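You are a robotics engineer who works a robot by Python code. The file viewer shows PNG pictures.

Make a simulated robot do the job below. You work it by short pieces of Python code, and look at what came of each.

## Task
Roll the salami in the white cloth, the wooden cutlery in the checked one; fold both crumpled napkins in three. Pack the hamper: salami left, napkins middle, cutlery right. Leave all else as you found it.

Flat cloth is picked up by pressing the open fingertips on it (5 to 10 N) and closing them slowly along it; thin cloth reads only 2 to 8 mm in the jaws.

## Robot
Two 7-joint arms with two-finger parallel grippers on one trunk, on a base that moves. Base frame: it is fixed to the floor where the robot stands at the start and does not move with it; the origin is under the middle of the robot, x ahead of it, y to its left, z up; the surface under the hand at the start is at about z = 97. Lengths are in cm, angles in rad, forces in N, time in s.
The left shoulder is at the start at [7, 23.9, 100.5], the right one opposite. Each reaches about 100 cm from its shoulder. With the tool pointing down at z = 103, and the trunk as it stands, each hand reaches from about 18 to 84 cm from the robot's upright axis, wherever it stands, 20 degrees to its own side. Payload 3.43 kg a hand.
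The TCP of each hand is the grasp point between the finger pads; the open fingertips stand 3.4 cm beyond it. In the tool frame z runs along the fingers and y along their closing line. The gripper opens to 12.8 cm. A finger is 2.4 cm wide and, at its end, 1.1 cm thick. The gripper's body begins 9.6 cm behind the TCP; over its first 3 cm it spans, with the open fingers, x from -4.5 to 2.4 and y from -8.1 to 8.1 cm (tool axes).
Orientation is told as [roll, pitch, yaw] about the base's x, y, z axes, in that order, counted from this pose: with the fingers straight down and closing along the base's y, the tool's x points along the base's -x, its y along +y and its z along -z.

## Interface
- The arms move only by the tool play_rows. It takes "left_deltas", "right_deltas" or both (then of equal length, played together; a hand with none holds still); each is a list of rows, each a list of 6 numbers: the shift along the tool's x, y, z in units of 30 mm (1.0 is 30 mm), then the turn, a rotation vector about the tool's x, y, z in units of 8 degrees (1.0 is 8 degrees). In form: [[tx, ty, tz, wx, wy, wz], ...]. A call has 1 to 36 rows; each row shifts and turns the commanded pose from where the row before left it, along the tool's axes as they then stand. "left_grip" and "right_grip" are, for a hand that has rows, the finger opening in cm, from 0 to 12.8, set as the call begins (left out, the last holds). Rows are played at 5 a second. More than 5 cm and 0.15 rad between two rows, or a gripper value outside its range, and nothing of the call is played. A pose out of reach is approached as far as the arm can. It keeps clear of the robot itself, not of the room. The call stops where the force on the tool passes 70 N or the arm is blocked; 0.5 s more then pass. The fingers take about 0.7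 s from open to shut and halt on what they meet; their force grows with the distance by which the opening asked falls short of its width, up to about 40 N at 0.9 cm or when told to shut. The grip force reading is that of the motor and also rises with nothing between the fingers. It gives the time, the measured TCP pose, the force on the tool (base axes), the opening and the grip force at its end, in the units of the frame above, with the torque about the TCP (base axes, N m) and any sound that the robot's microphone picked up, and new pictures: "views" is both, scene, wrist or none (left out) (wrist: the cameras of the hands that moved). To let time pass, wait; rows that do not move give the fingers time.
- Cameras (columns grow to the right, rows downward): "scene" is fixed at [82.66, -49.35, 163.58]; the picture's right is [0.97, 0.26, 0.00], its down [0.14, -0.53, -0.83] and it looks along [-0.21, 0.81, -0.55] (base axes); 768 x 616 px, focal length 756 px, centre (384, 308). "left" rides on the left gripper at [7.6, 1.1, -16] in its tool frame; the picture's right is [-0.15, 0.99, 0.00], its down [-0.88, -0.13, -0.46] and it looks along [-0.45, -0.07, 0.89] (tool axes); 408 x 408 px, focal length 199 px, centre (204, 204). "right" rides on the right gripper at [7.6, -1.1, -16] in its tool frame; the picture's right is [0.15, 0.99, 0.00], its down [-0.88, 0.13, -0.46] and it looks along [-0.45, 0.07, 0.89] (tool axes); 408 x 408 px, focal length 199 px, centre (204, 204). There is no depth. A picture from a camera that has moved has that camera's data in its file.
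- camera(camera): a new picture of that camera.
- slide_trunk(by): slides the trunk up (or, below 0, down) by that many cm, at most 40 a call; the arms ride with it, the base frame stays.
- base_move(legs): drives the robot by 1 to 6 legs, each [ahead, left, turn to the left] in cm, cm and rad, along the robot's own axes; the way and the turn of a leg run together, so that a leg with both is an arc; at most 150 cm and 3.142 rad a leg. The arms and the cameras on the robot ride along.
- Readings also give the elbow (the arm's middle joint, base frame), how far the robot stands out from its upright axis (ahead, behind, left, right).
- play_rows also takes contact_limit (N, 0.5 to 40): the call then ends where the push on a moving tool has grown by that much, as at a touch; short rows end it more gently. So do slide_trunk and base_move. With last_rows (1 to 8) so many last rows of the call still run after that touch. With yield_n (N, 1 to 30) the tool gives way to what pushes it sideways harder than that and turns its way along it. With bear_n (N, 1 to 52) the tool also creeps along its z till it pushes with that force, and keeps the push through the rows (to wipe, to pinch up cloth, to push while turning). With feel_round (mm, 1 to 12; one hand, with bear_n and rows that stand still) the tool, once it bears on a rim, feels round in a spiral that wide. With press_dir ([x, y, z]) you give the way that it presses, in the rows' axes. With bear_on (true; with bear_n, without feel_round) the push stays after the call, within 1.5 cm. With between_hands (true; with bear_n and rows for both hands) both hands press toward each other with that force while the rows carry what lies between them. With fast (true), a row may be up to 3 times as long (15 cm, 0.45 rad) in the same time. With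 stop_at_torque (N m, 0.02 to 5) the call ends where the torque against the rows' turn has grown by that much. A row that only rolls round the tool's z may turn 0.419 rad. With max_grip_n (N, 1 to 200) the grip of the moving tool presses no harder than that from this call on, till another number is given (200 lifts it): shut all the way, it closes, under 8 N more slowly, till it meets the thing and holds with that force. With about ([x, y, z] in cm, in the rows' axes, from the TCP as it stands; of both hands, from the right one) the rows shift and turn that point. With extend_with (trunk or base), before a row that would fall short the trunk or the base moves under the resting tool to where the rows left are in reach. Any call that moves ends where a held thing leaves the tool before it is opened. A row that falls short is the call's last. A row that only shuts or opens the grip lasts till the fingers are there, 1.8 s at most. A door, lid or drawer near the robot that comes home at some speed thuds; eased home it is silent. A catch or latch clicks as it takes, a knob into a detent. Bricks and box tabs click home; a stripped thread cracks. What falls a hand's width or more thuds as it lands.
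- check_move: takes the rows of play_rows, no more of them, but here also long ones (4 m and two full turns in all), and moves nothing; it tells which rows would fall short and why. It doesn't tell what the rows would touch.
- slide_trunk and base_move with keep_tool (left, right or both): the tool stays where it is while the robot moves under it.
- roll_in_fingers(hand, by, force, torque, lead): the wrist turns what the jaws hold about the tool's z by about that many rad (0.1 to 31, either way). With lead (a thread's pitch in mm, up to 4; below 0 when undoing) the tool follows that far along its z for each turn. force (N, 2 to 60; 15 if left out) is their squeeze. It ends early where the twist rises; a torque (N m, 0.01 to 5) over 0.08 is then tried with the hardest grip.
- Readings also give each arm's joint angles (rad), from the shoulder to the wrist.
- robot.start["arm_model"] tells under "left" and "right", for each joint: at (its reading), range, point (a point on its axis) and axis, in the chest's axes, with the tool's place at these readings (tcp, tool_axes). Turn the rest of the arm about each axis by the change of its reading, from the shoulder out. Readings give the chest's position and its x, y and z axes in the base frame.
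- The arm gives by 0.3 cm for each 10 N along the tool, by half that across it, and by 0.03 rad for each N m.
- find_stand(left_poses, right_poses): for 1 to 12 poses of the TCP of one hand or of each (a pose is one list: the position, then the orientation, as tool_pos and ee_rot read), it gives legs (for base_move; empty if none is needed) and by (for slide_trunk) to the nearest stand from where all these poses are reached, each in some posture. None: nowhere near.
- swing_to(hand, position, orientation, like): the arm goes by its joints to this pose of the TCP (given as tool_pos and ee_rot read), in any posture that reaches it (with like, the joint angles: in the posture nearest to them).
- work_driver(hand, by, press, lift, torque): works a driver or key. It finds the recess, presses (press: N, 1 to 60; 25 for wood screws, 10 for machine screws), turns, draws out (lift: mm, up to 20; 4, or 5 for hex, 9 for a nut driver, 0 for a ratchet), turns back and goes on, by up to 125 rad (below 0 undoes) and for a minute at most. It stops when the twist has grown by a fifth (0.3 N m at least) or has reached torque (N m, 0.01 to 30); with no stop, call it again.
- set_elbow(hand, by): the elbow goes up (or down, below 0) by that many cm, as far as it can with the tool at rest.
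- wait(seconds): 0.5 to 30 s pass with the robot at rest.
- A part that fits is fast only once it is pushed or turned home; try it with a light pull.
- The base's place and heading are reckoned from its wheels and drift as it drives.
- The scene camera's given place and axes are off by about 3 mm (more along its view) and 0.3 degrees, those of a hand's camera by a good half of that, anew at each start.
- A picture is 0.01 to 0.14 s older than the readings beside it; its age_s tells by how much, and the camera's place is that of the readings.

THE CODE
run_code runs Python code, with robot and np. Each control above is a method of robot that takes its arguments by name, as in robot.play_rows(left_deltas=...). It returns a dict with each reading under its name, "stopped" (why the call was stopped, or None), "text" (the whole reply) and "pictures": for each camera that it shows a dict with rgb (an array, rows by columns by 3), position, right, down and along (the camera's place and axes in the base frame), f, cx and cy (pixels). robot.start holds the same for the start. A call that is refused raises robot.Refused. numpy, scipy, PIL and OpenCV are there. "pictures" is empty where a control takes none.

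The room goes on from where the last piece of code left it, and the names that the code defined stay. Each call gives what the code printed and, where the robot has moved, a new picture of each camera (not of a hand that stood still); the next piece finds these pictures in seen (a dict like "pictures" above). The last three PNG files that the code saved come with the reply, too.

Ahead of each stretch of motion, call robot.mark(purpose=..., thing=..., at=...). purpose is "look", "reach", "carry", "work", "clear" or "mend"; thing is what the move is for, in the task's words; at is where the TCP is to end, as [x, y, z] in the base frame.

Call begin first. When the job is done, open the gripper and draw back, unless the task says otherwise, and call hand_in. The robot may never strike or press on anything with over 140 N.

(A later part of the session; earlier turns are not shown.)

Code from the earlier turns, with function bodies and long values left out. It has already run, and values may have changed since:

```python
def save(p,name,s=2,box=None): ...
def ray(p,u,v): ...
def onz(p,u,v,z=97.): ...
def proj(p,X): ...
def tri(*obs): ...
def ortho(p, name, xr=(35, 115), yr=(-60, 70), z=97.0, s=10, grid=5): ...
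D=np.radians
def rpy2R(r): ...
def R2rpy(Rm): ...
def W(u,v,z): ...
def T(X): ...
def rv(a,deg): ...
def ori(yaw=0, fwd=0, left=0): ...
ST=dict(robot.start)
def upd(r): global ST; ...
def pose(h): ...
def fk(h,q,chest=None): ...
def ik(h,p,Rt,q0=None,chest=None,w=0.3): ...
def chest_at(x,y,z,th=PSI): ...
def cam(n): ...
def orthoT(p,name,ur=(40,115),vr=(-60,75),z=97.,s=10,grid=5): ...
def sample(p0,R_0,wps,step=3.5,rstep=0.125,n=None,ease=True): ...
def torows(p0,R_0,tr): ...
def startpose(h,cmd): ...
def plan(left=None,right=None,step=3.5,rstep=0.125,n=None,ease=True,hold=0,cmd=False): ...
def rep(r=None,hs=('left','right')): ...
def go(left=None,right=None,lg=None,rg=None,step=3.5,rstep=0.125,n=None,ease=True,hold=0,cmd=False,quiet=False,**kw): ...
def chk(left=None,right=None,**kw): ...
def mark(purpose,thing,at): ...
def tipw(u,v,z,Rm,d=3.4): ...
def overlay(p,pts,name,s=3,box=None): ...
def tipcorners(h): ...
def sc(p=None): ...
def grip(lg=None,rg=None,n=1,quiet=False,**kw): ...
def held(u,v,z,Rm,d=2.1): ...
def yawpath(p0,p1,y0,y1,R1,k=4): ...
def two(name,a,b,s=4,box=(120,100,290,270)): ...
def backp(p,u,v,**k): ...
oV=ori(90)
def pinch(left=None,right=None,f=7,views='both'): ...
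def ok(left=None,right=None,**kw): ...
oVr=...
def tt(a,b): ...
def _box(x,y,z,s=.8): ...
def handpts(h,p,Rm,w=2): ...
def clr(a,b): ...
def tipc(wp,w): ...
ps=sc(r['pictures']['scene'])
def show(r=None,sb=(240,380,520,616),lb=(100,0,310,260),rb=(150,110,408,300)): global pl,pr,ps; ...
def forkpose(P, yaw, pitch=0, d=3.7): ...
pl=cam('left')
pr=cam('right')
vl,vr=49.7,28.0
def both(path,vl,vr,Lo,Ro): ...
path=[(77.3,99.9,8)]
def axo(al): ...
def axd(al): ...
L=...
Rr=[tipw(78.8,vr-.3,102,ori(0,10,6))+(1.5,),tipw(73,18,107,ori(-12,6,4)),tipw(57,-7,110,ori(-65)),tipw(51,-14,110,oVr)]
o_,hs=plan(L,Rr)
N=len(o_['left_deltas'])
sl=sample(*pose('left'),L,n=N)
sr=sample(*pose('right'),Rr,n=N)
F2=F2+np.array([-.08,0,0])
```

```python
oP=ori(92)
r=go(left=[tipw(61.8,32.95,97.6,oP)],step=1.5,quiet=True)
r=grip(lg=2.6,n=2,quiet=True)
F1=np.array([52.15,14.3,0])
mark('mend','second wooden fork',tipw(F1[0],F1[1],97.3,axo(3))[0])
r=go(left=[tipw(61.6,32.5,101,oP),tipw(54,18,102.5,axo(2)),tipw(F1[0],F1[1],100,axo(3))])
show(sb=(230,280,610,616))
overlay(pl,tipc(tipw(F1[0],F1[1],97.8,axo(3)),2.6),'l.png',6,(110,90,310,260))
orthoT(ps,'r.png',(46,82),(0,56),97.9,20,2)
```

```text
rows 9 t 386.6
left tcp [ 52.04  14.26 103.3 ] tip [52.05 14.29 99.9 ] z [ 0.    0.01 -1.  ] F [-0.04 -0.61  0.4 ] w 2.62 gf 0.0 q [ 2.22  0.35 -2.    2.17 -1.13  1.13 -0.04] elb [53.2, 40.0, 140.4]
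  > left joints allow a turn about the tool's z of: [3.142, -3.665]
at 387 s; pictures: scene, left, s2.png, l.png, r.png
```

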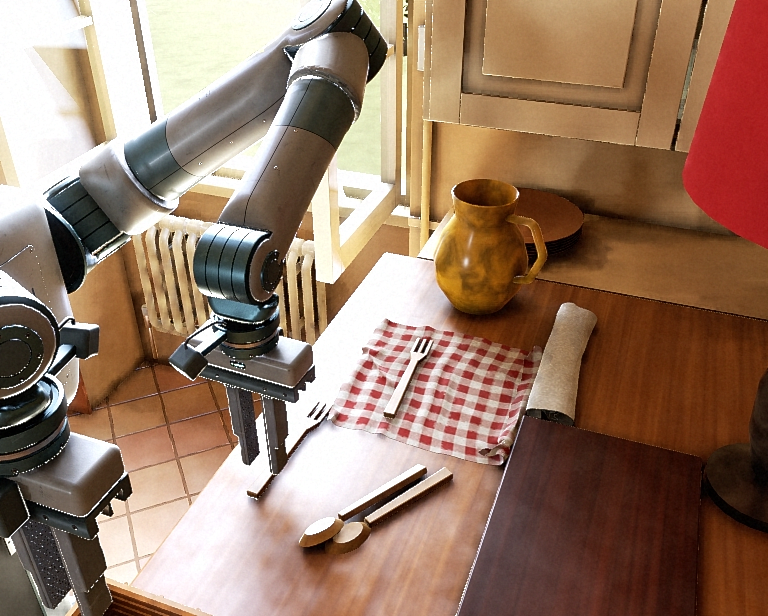

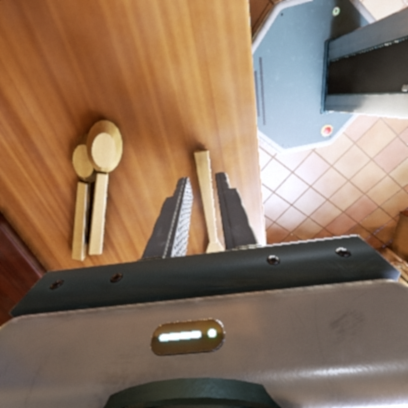

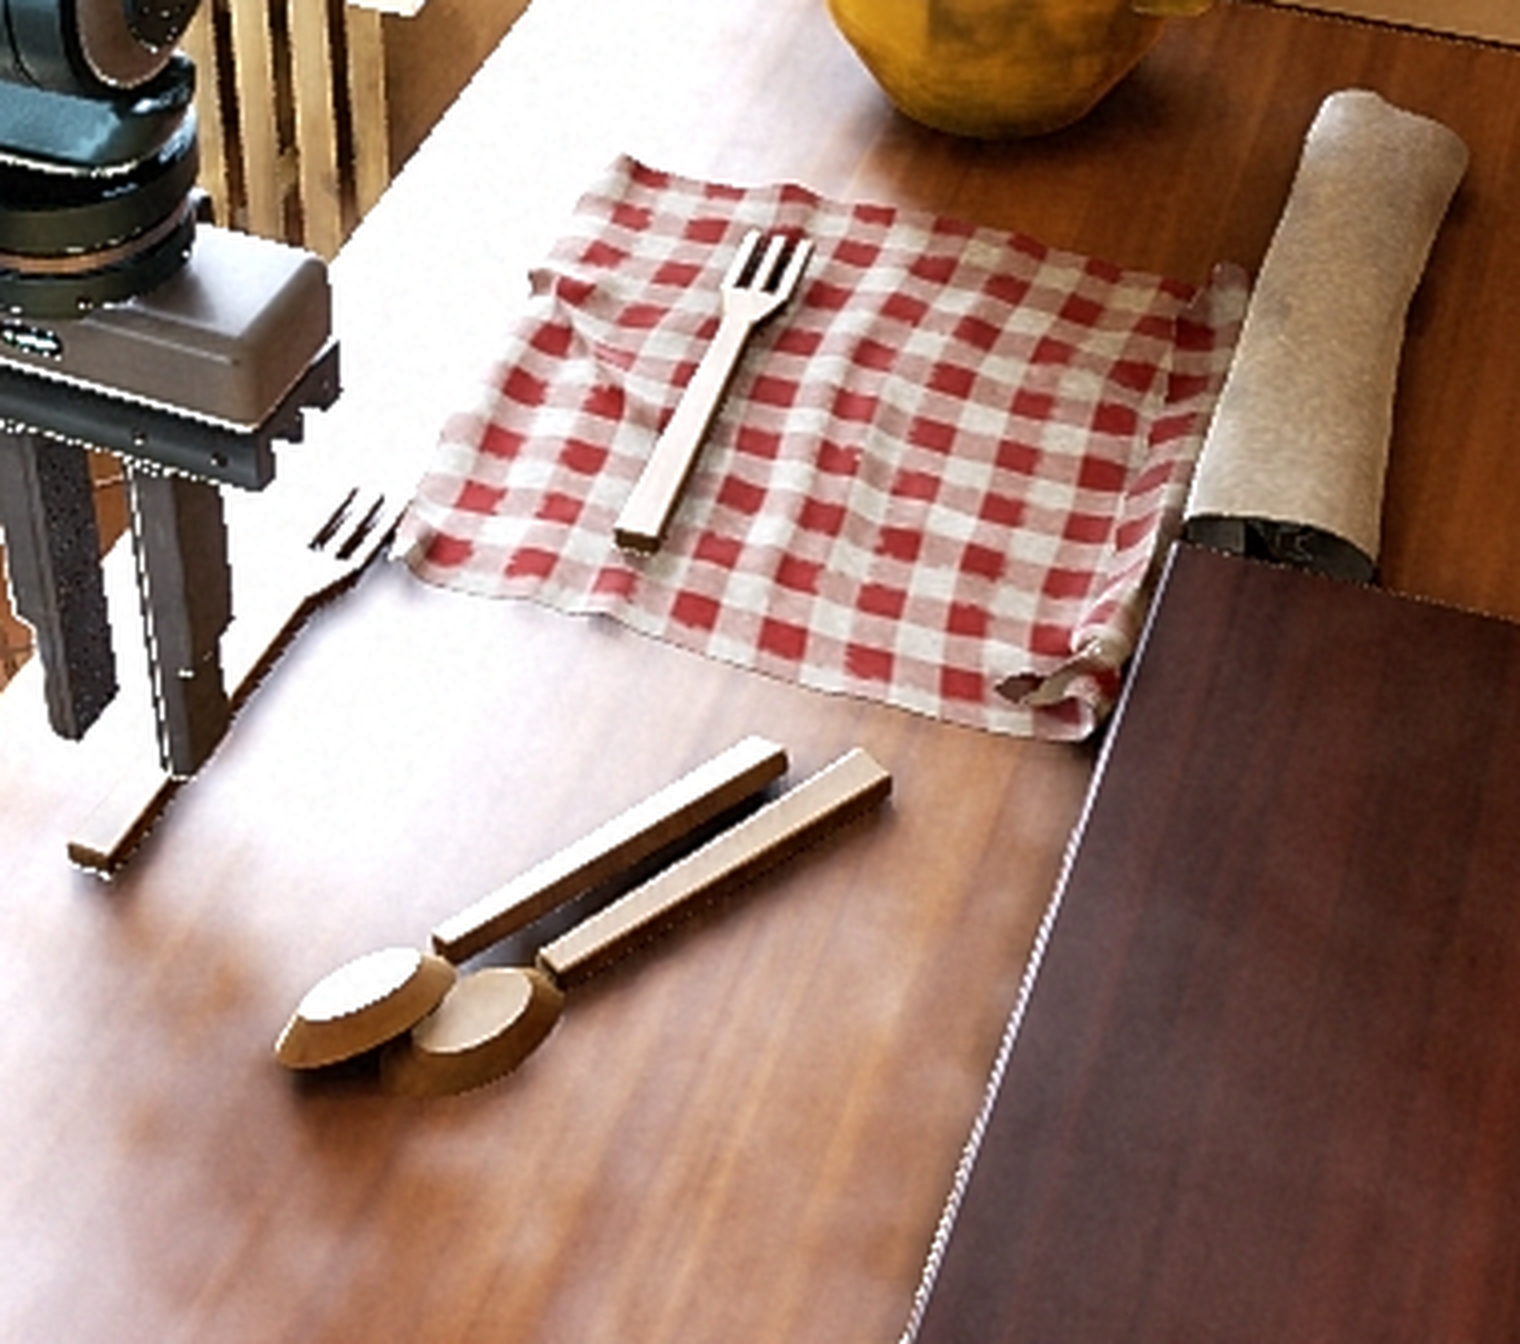

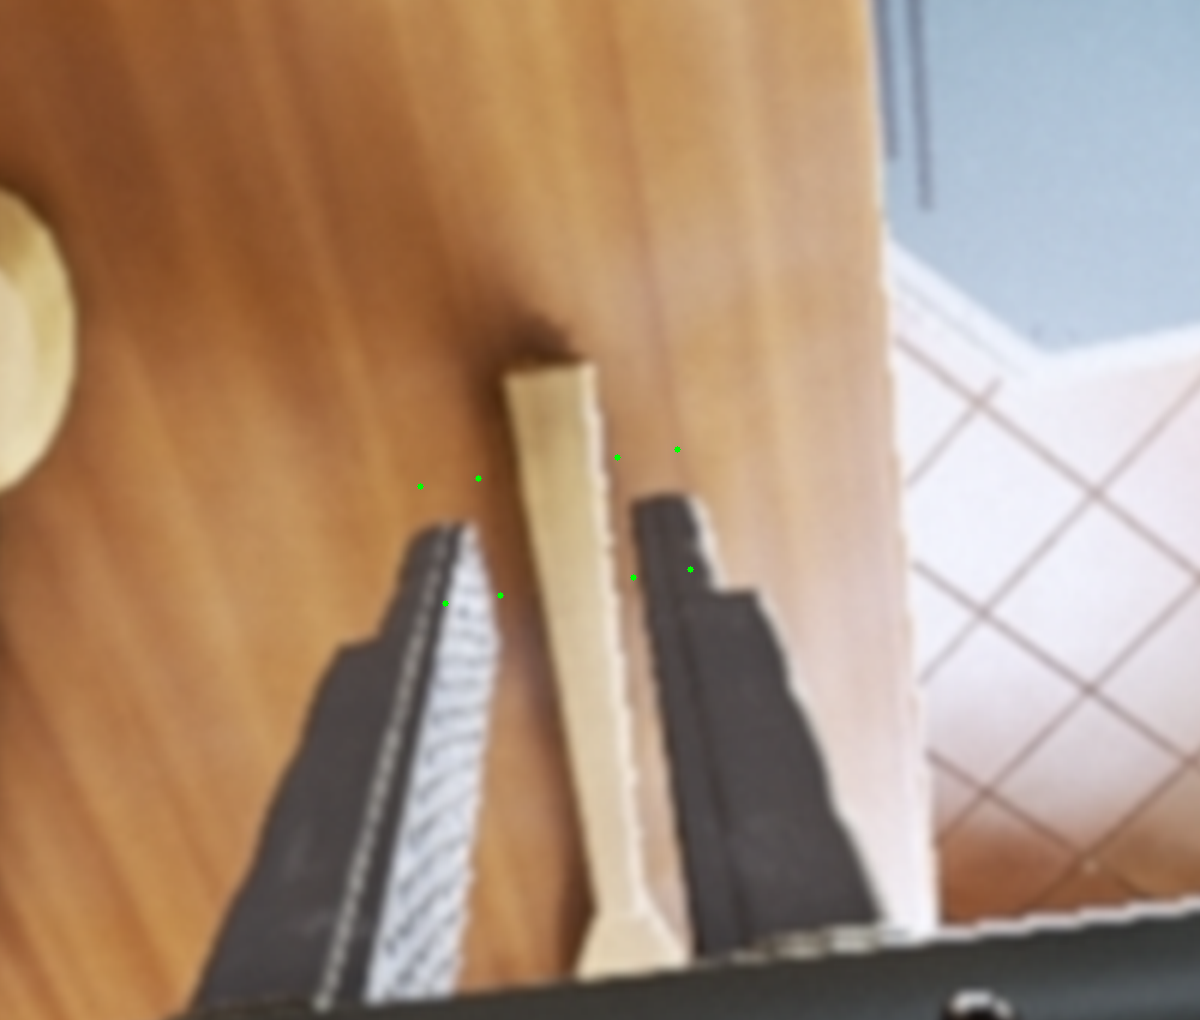

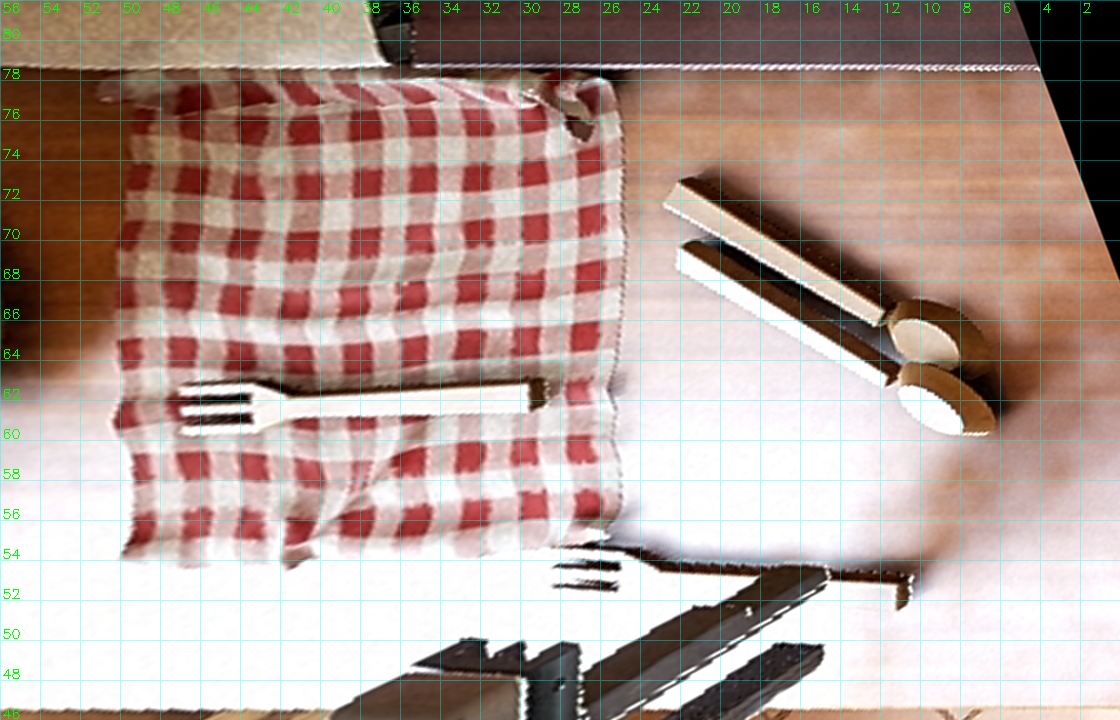

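```python
PLs=pl;PSs=ps
F1=np.array([52.02,14.3,0])
r=go(left=[tipw(F1[0],F1[1],97.3,axo(3))],step=1.5,quiet=True)
r=grip(lg=0,n=4,max_grip_n=15)
mark('carry','second wooden fork',tipw(61.8,32.95,98.4,oP)[0])
if ST['left_gripper_width']>.8:
    r=go(left=[tipw(F1[0]-.2,F1[1]+.5,101,axo(3)),tipw(59.5,28.5,102.5,ori(91)),tipw(61.8,32.95,100.3,oP),tipw(61.8,32.95,98.4,oP)+(1.2,)])
show(sb=(330,290,480,450))
save(PLs,'r.png',8,(50,105,150,275))
```

```text
left tcp [ 52.07  14.37 100.7 ] tip [52.05 14.36 97.3 ] z [-0.01 -0.   -1.  ] F [ 0.19 -0.89 -1.1 ] w 1.42 gf 11.7 q [ 2.17  0.35 -2.02  2.19 -1.19  1.09 -0.01] elb [54.4, 39.9, 138.8]
  > left_mean force: [0.19, -0.83, -0.35]
  > right_mean force: [-0.52, 0.61, 0.29]
  > left joints allow a turn about the tool's z of: [3.142, -3.491]
rows 11 t 394.6
left tcp [ 61.8   32.95 101.81] tip [61.81 32.95 98.41] z [ 0. -0. -1.] F [ 0.15 -1.49  0.7 ] w 1.42 gf 11.0 q [ 2.18  0.75 -2.14  2.02 -1.23  1.28 -0.45] elb [49.3, 55.8, 134.2]
  > left joints allow a turn about the tool's z of: [2.618, -3.491]
at 395 s; pictures: scene, left, l.png, s2.png, r.png
```

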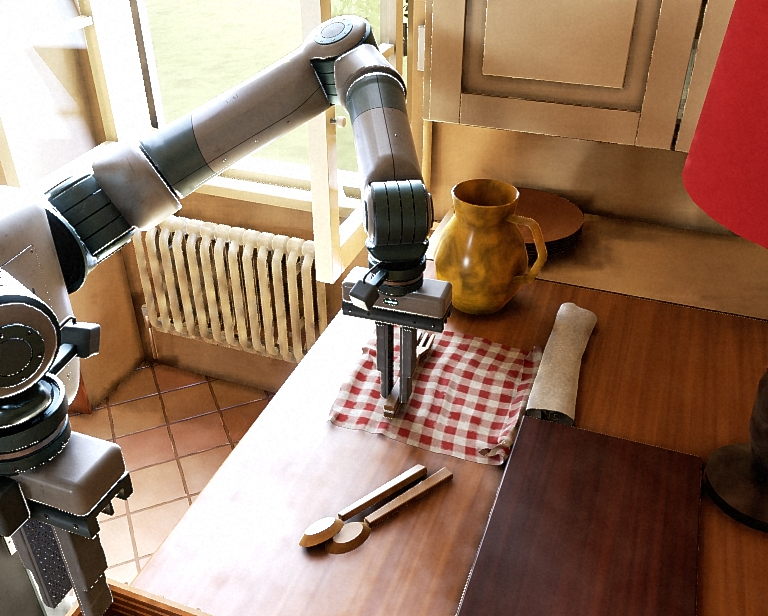

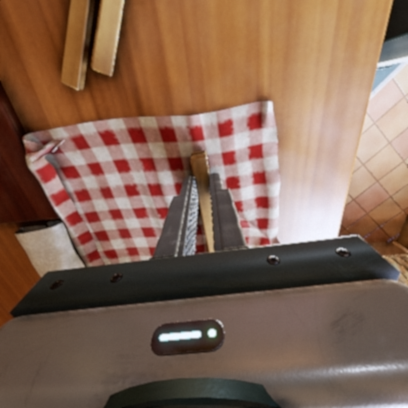

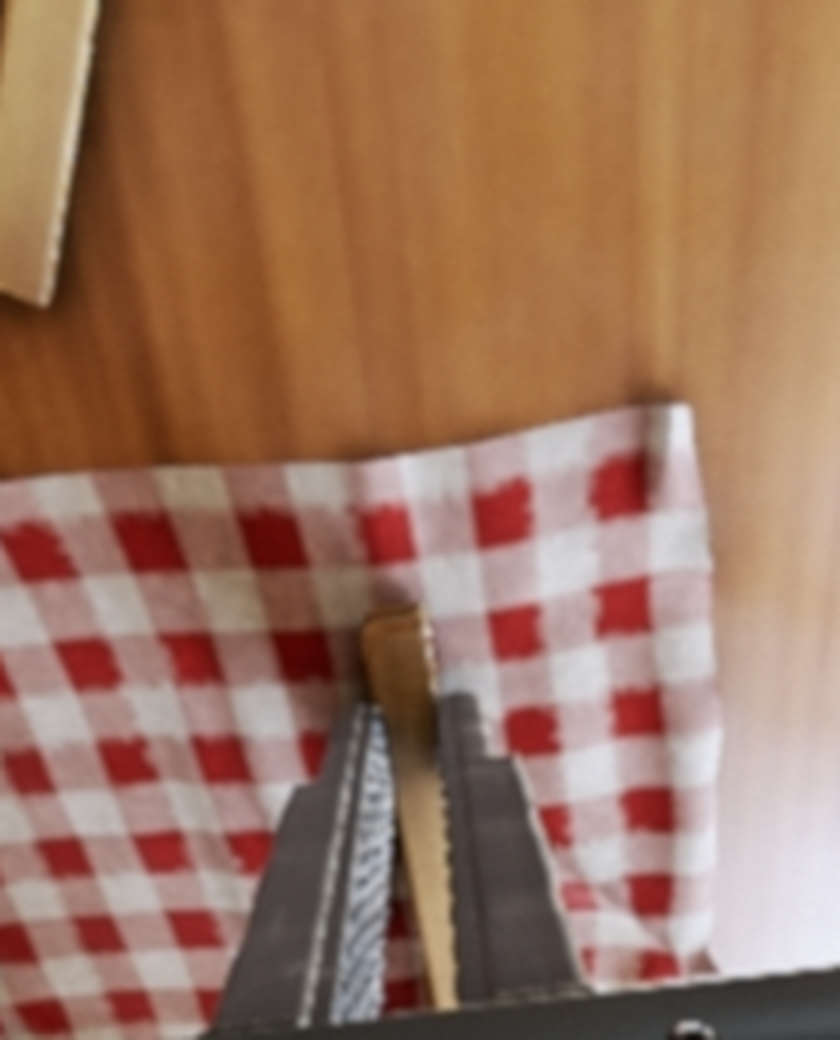

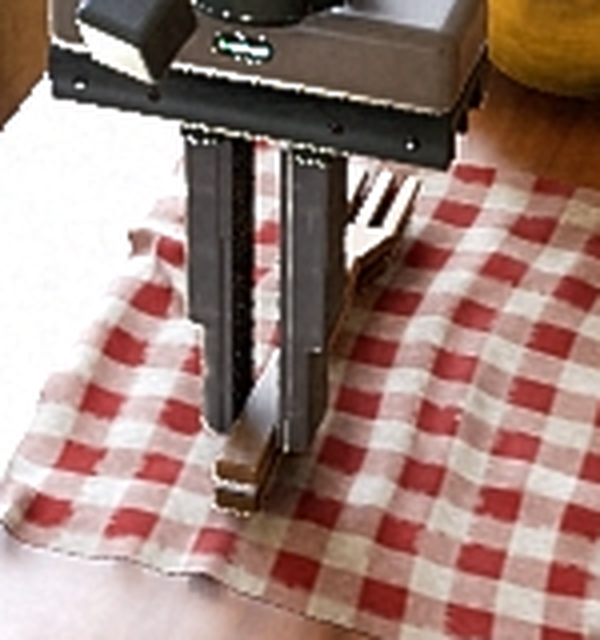

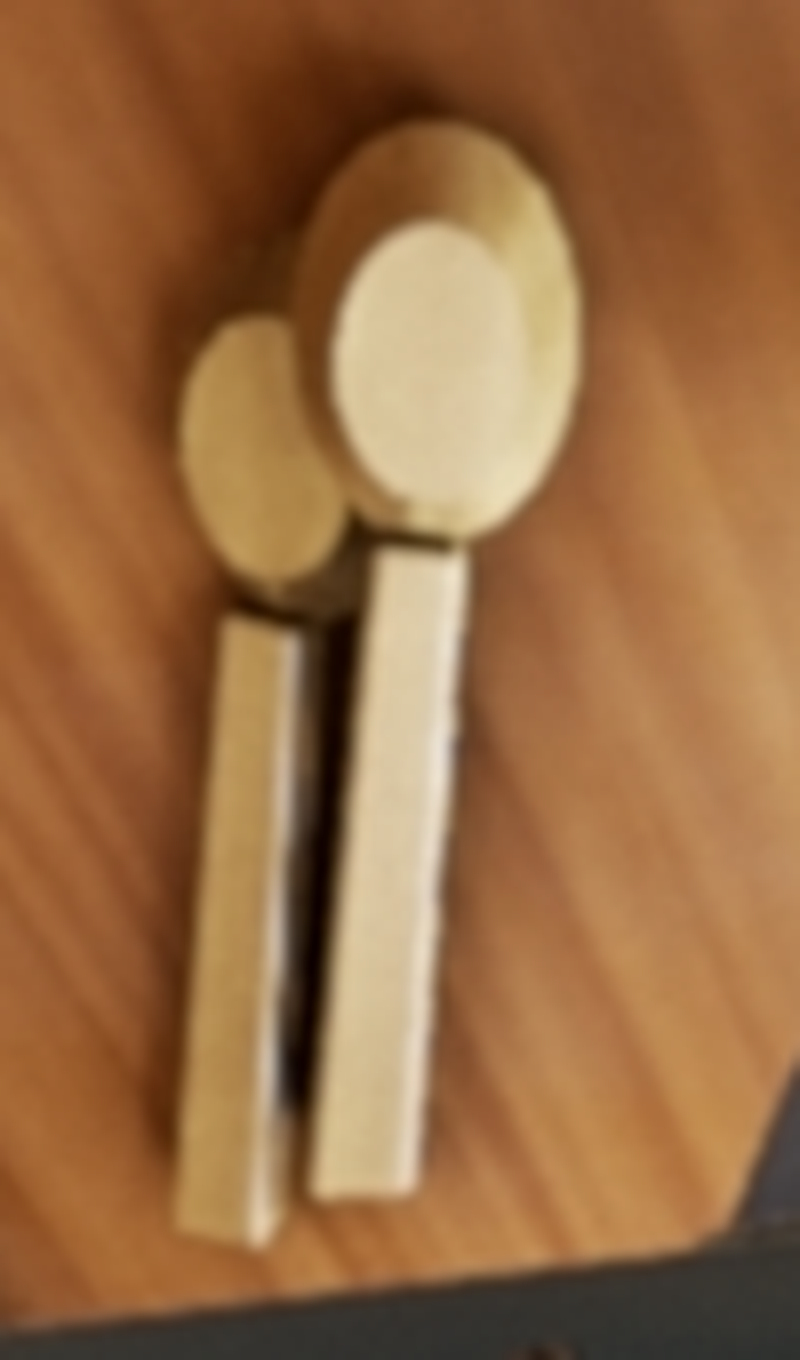

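```python
Un,e1=tt((PLs,101.25,173.75),(PSs,340,514.2));Ue,e2=tt((PLs,94.75,254.4),(PSs,422,465.5))
Ln,e3=tt((PLs,81.5,182.75),(PSs,367,520));Le,e4=tt((PLs,76.9,259.4),(PSs,448.7,470.5))
print(Un,Ue,Ln,Le,e1,e2,e3,e4)
dU=Ue-Un;alU=np.degrees(np.arctan2(dU[0],dU[1]));dL=Le-Ln;alL=np.degrees(np.arctan2(dL[0],dL[1]));print(alU,alL,np.linalg.norm(dU))
SU=Un+axd(alU)*3.4
r=go(left=[tipw(61.8,32.95,98.25,oP)],quiet=True)
r=grip(lg=2.0,n=2,quiet=True)
mark('mend','wooden spoon',tipw(SU[0],SU[1],97.6,axo(alU))[0])
r=go(left=[tipw(61.9,32.7,101.5,oP),tipw(64,20,103,axo(20)),tipw(SU[0],SU[1],100.5,axo(alU))])
show(sb=(280,290,560,580))
overlay(pl,tipc(tipw(SU[0],SU[1],98.2,axo(alU)),2.0),'l.png',7,(130,90,280,260))
```

```text
[63.01 11.44 98.24] [69.12 22.16 97.94] [65.97 12.09 97.8 ] [72.29 22.73 97.68] 0.02 0.07 0.02 0.06
29.68009483290872 30.686288194853315 12.343642643201838
rows 8 t 399.4
left tcp [ 64.69  14.27 103.87] tip [ 64.69  14.3  100.47] z [-0.    0.01 -1.  ] F [-0.1  -0.01 -0.2 ] w 2.02 gf 0.0 q [ 2.07  0.34 -1.95  1.78 -1.14  1.31 -0.8 ] elb [56.4, 39.4, 135.2]
  > left joints allow a turn about the tool's z of: [2.269, -4.189]
at 399 s; pictures: scene, left, s2.png, r.png, l.png
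```

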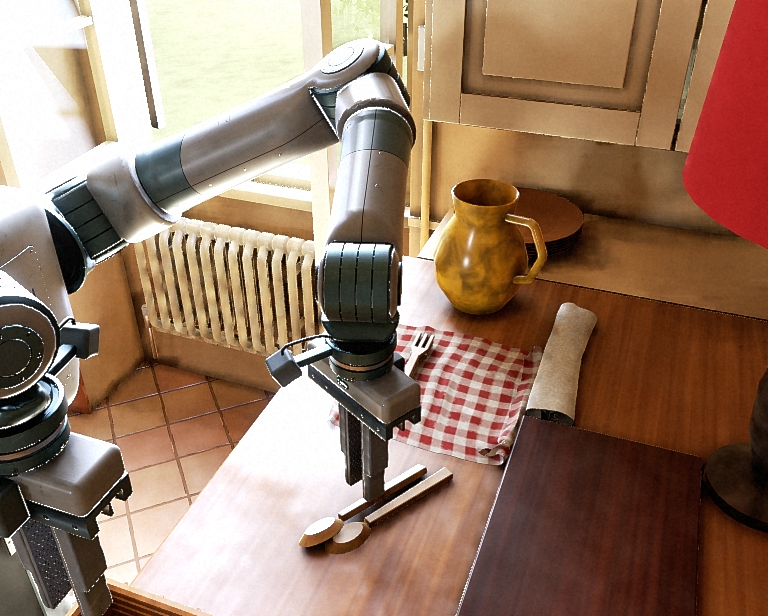

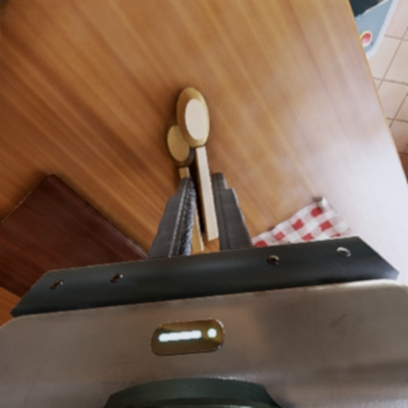

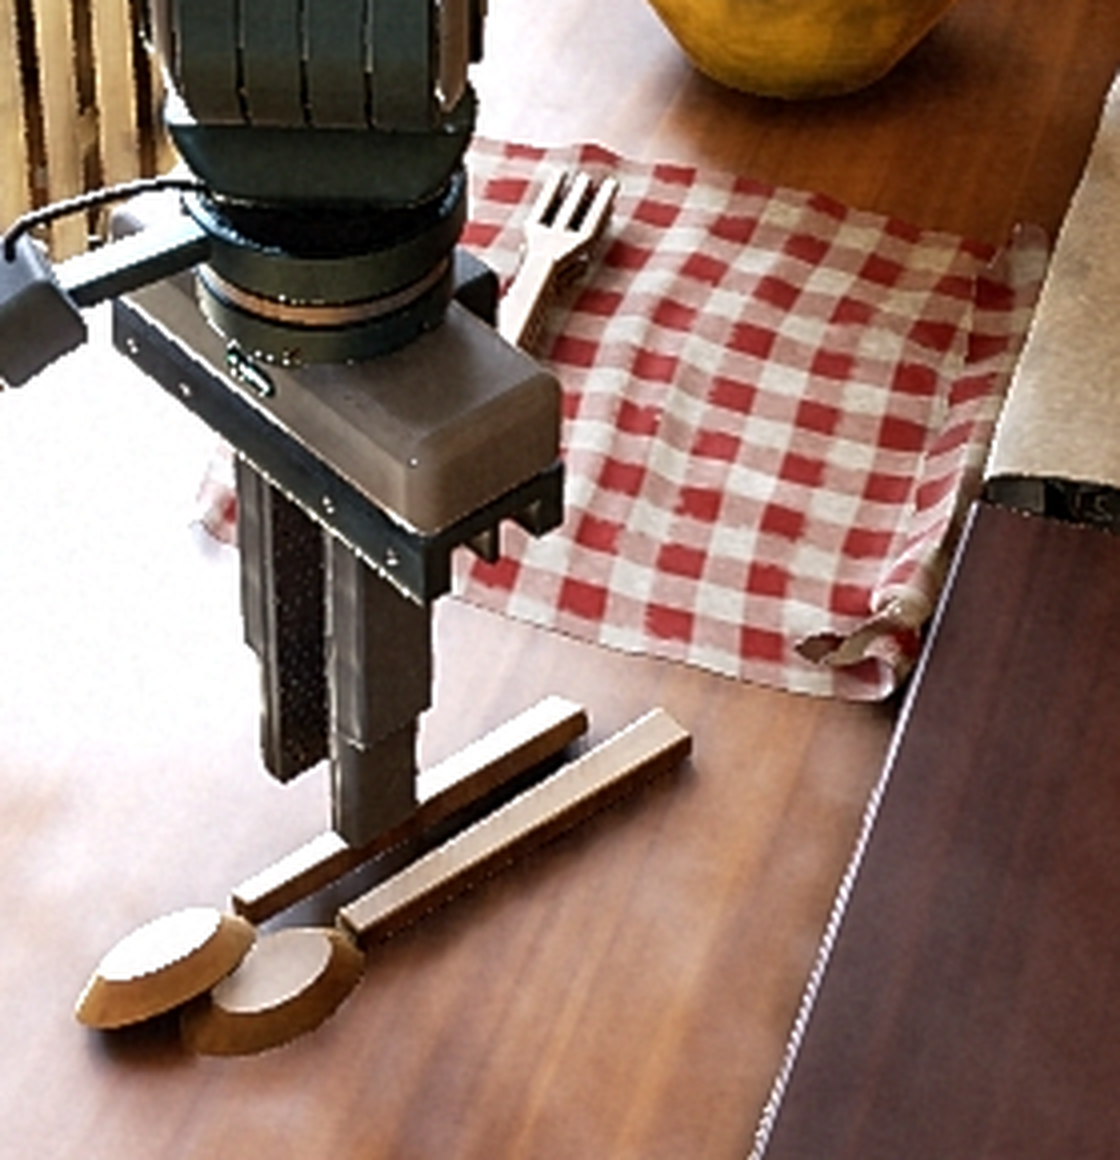

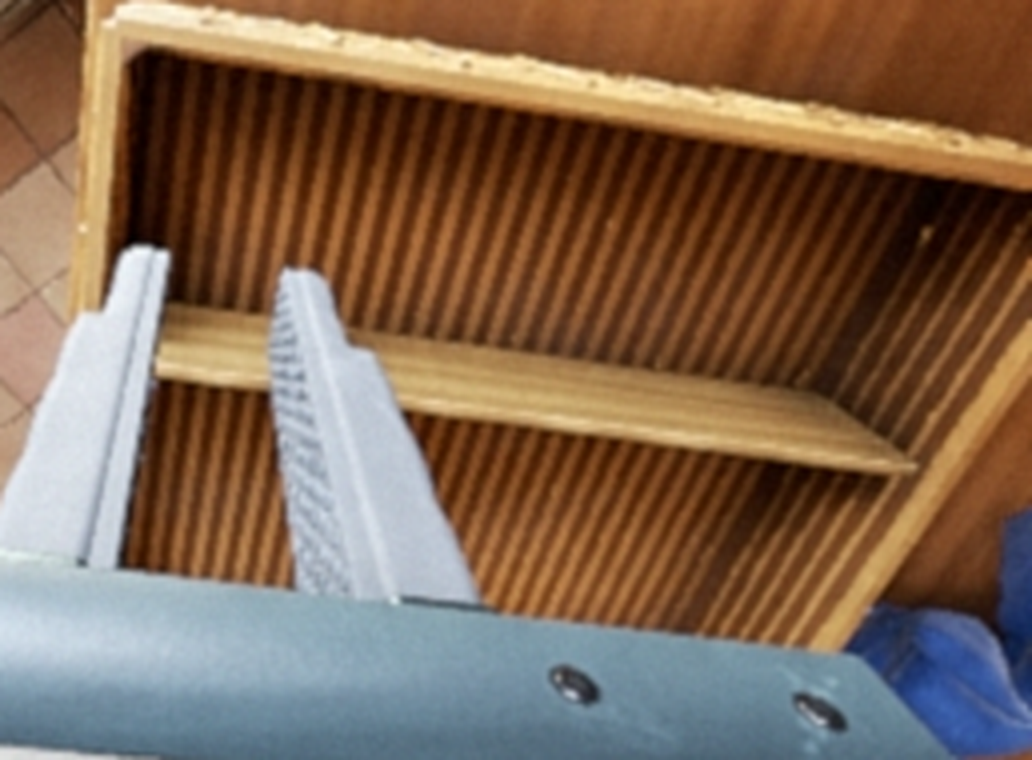

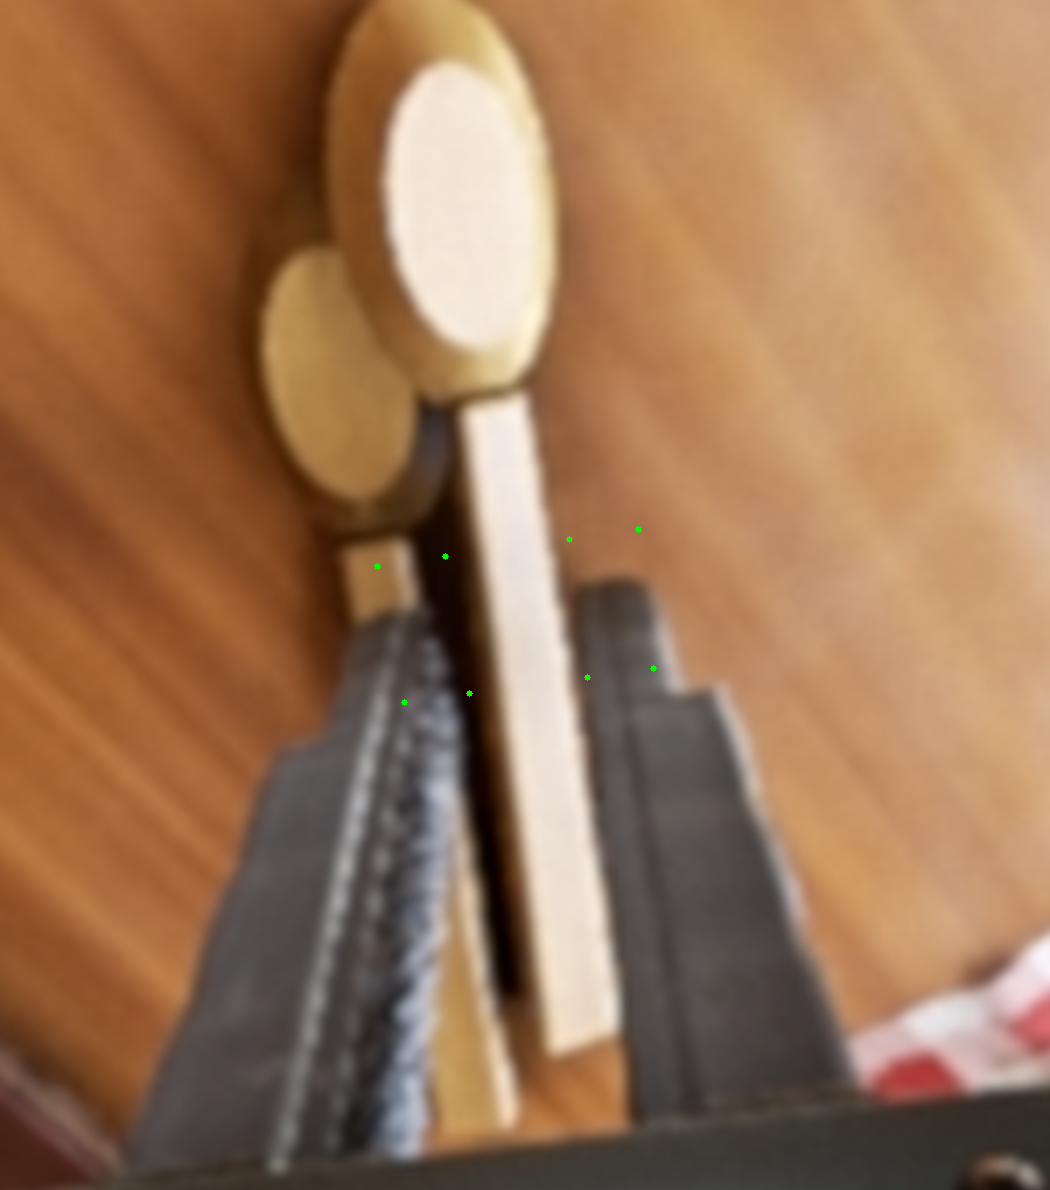

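```python
nU=np.array([np.cos(D(alU)),-np.sin(D(alU)),0])
oU=axo(alU)
P1=SU-nU*0.1;P2=SU-nU*0.85
r=go(left=[tipw(P1[0],P1[1],97.95,oU),tipw(P2[0],P2[1],97.9,oU)+(.6,),tipw(P2[0],P2[1],97.35,oU)+(.6,)],step=1.5,contact_limit=5)
if not r['stopped']: r=grip(lg=0,n=4,max_grip_n=15,views='both')
show(sb=(280,290,560,580),lb=(110,60,310,260))
```

```text
rows 6 t 401.7
STOPPED stopped in row 6 (left hand): the force on the tool changed by as much as was asked; the commanded pose now lies on the row's line, as far along as the tool got
left tcp [ 64.    14.78 101.29] tip [64.01 14.78 97.89] z [ 0. -0. -1.] F [ 0.73 -1.23  0.6 ] w 2.02 gf 0.1 q [ 2.05  0.36 -1.98  1.83 -1.19  1.25 -0.77] elb [56.7, 40.1, 134.3]
  > left joints allow a turn about the tool's z of: [2.269, -4.189]
  > stopped in row 6 (left hand): the force on the tool changed by as much as was asked; the commanded pose now lies on the row's line, as far along as the tool got
at 402 s; pictures: scene, left, l.png, s2.png, r.png
```

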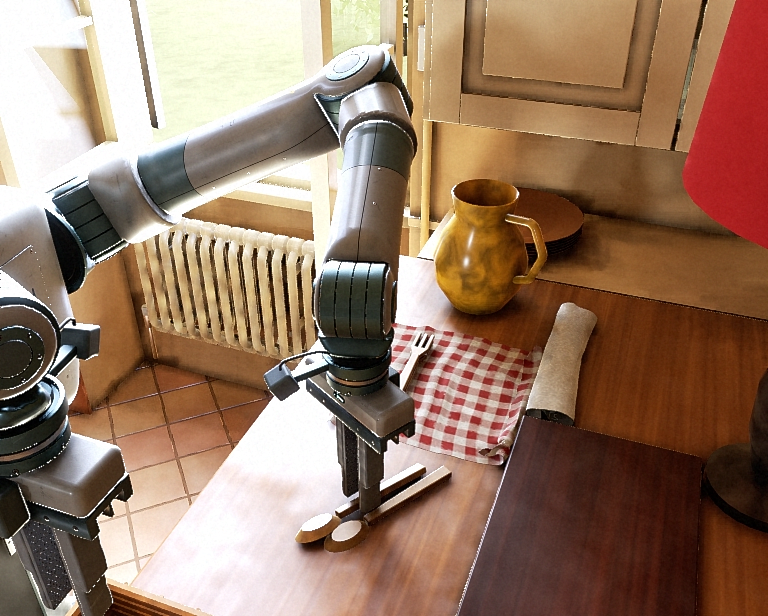

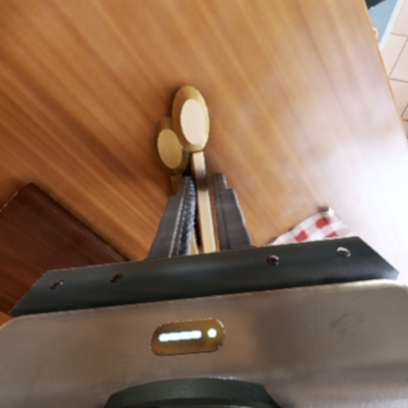

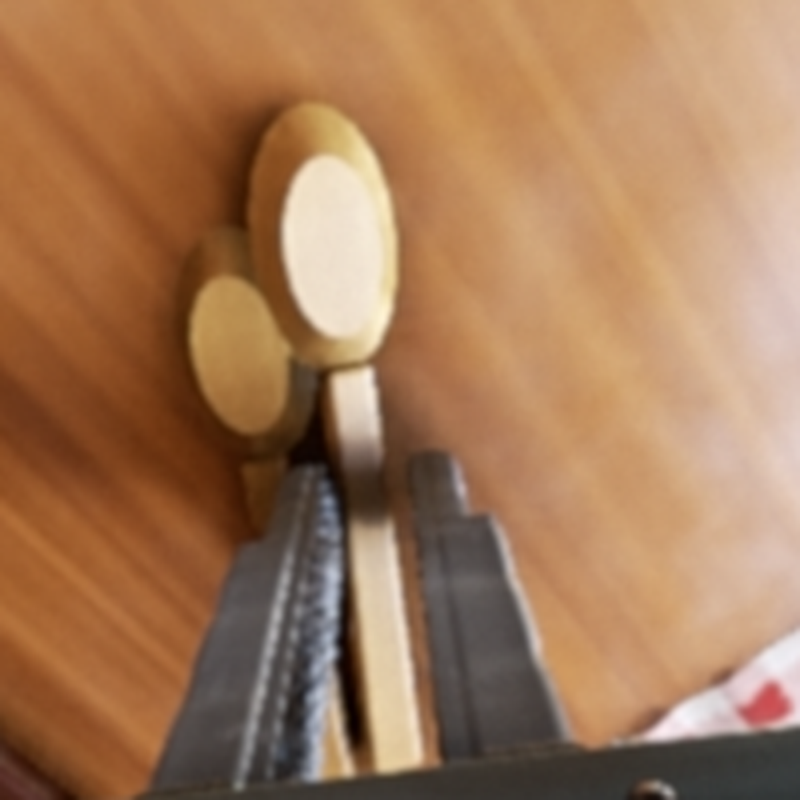

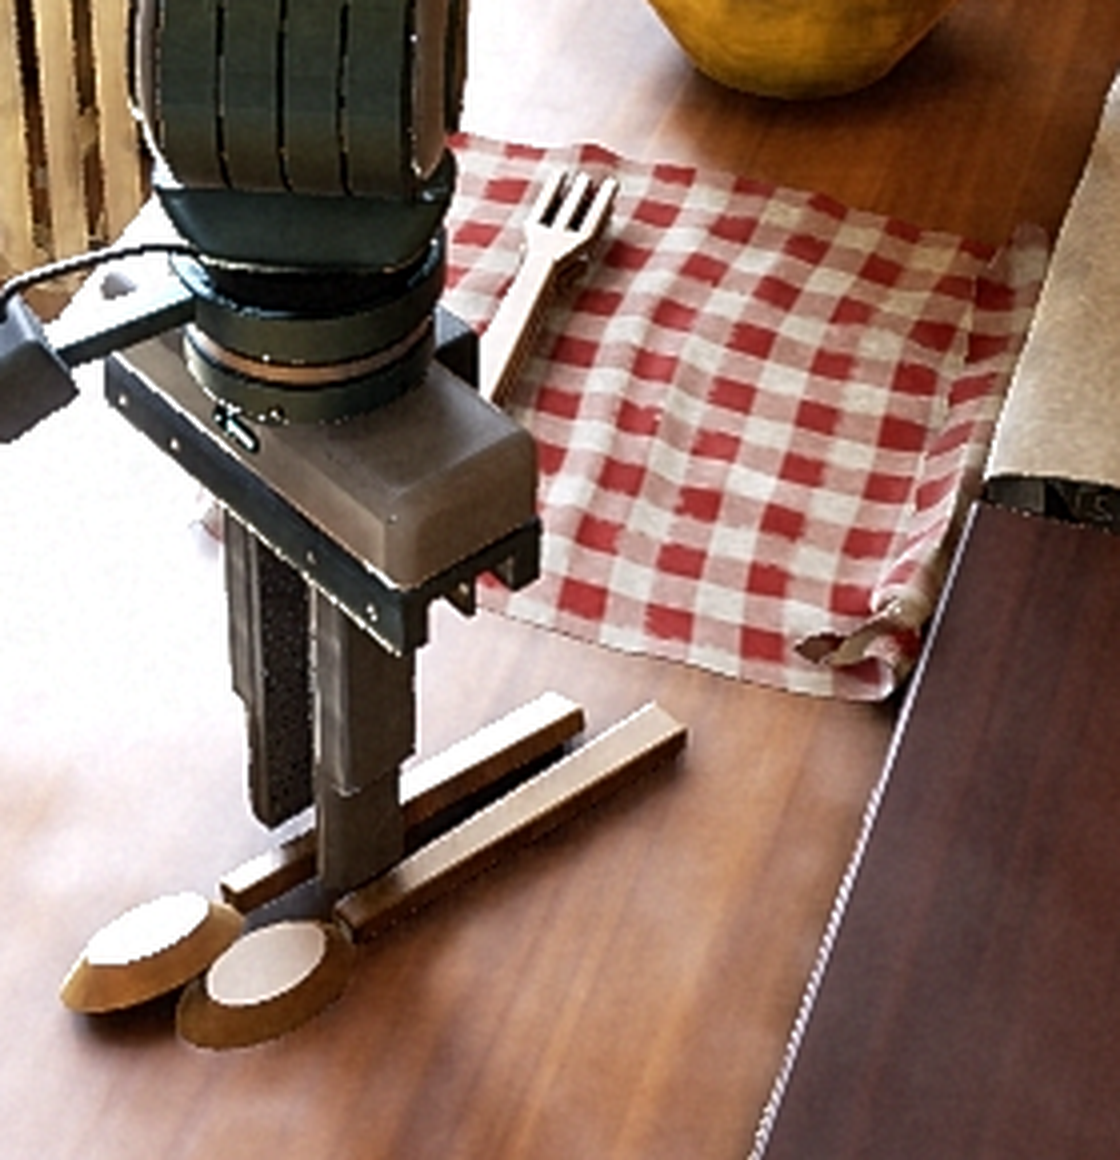

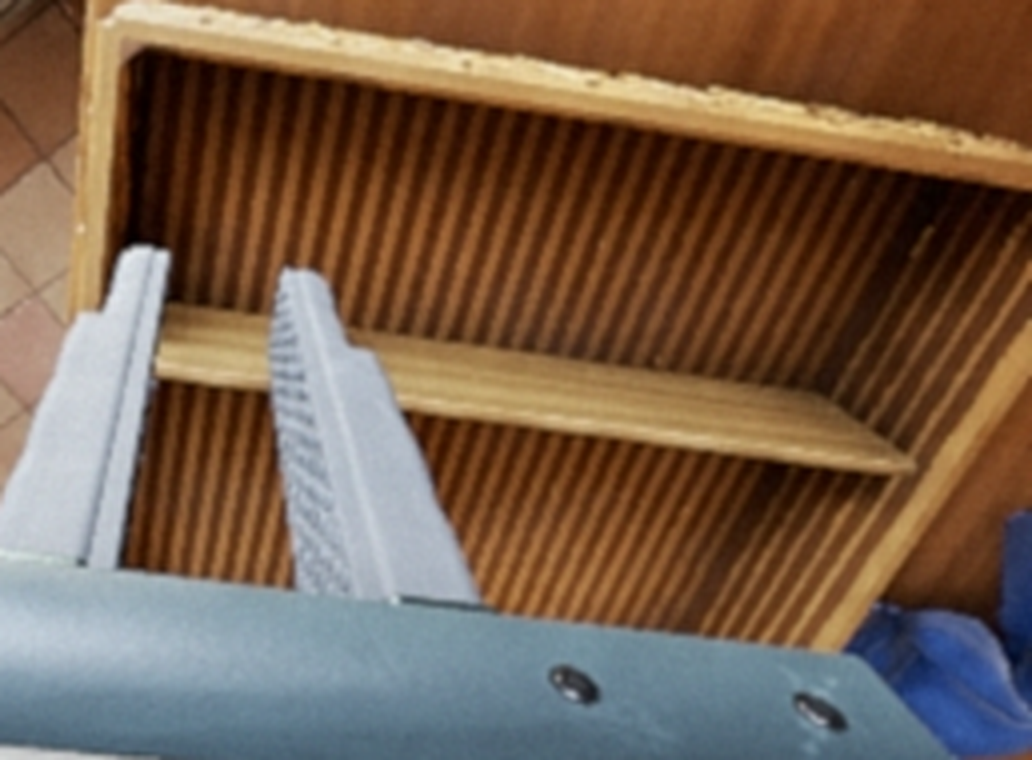

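```python
P3=SU-nU*1.4
r=go(left=[tipw(P3[0],P3[1],97.98,oU)+(.5,),tipw(P3[0],P3[1],97.35,oU)+(.5,)],step=1.5,contact_limit=5)
if not r['stopped']: r=grip(lg=0,n=4,max_grip_n=15,views='both')
show(sb=(280,290,560,580),lb=(110,60,310,260))
```

```text
rows 4 t 403.2
STOPPED stopped in row 4 (left hand): the force on the tool changed by as much as was asked; the commanded pose now lies on the row's line, as far along as the tool got
left tcp [ 63.42  15.09 101.3 ] tip [63.44 15.08 97.9 ] z [ 0.01 -0.   -1.  ] F [ 0.05 -0.5   0.4 ] w 2.02 gf 0.0 q [ 2.05  0.37 -1.98  1.85 -1.19  1.25 -0.75] elb [56.5, 40.5, 134.4]
  > left joints allow a turn about the tool's z of: [2.269, -4.189]
  > stopped in row 4 (left hand): the force on the tool changed by as much as was asked; the commanded pose now lies on the row's line, as far along as the tool got
at 403 s; pictures: scene, left, l.png, s2.png, r.png
```

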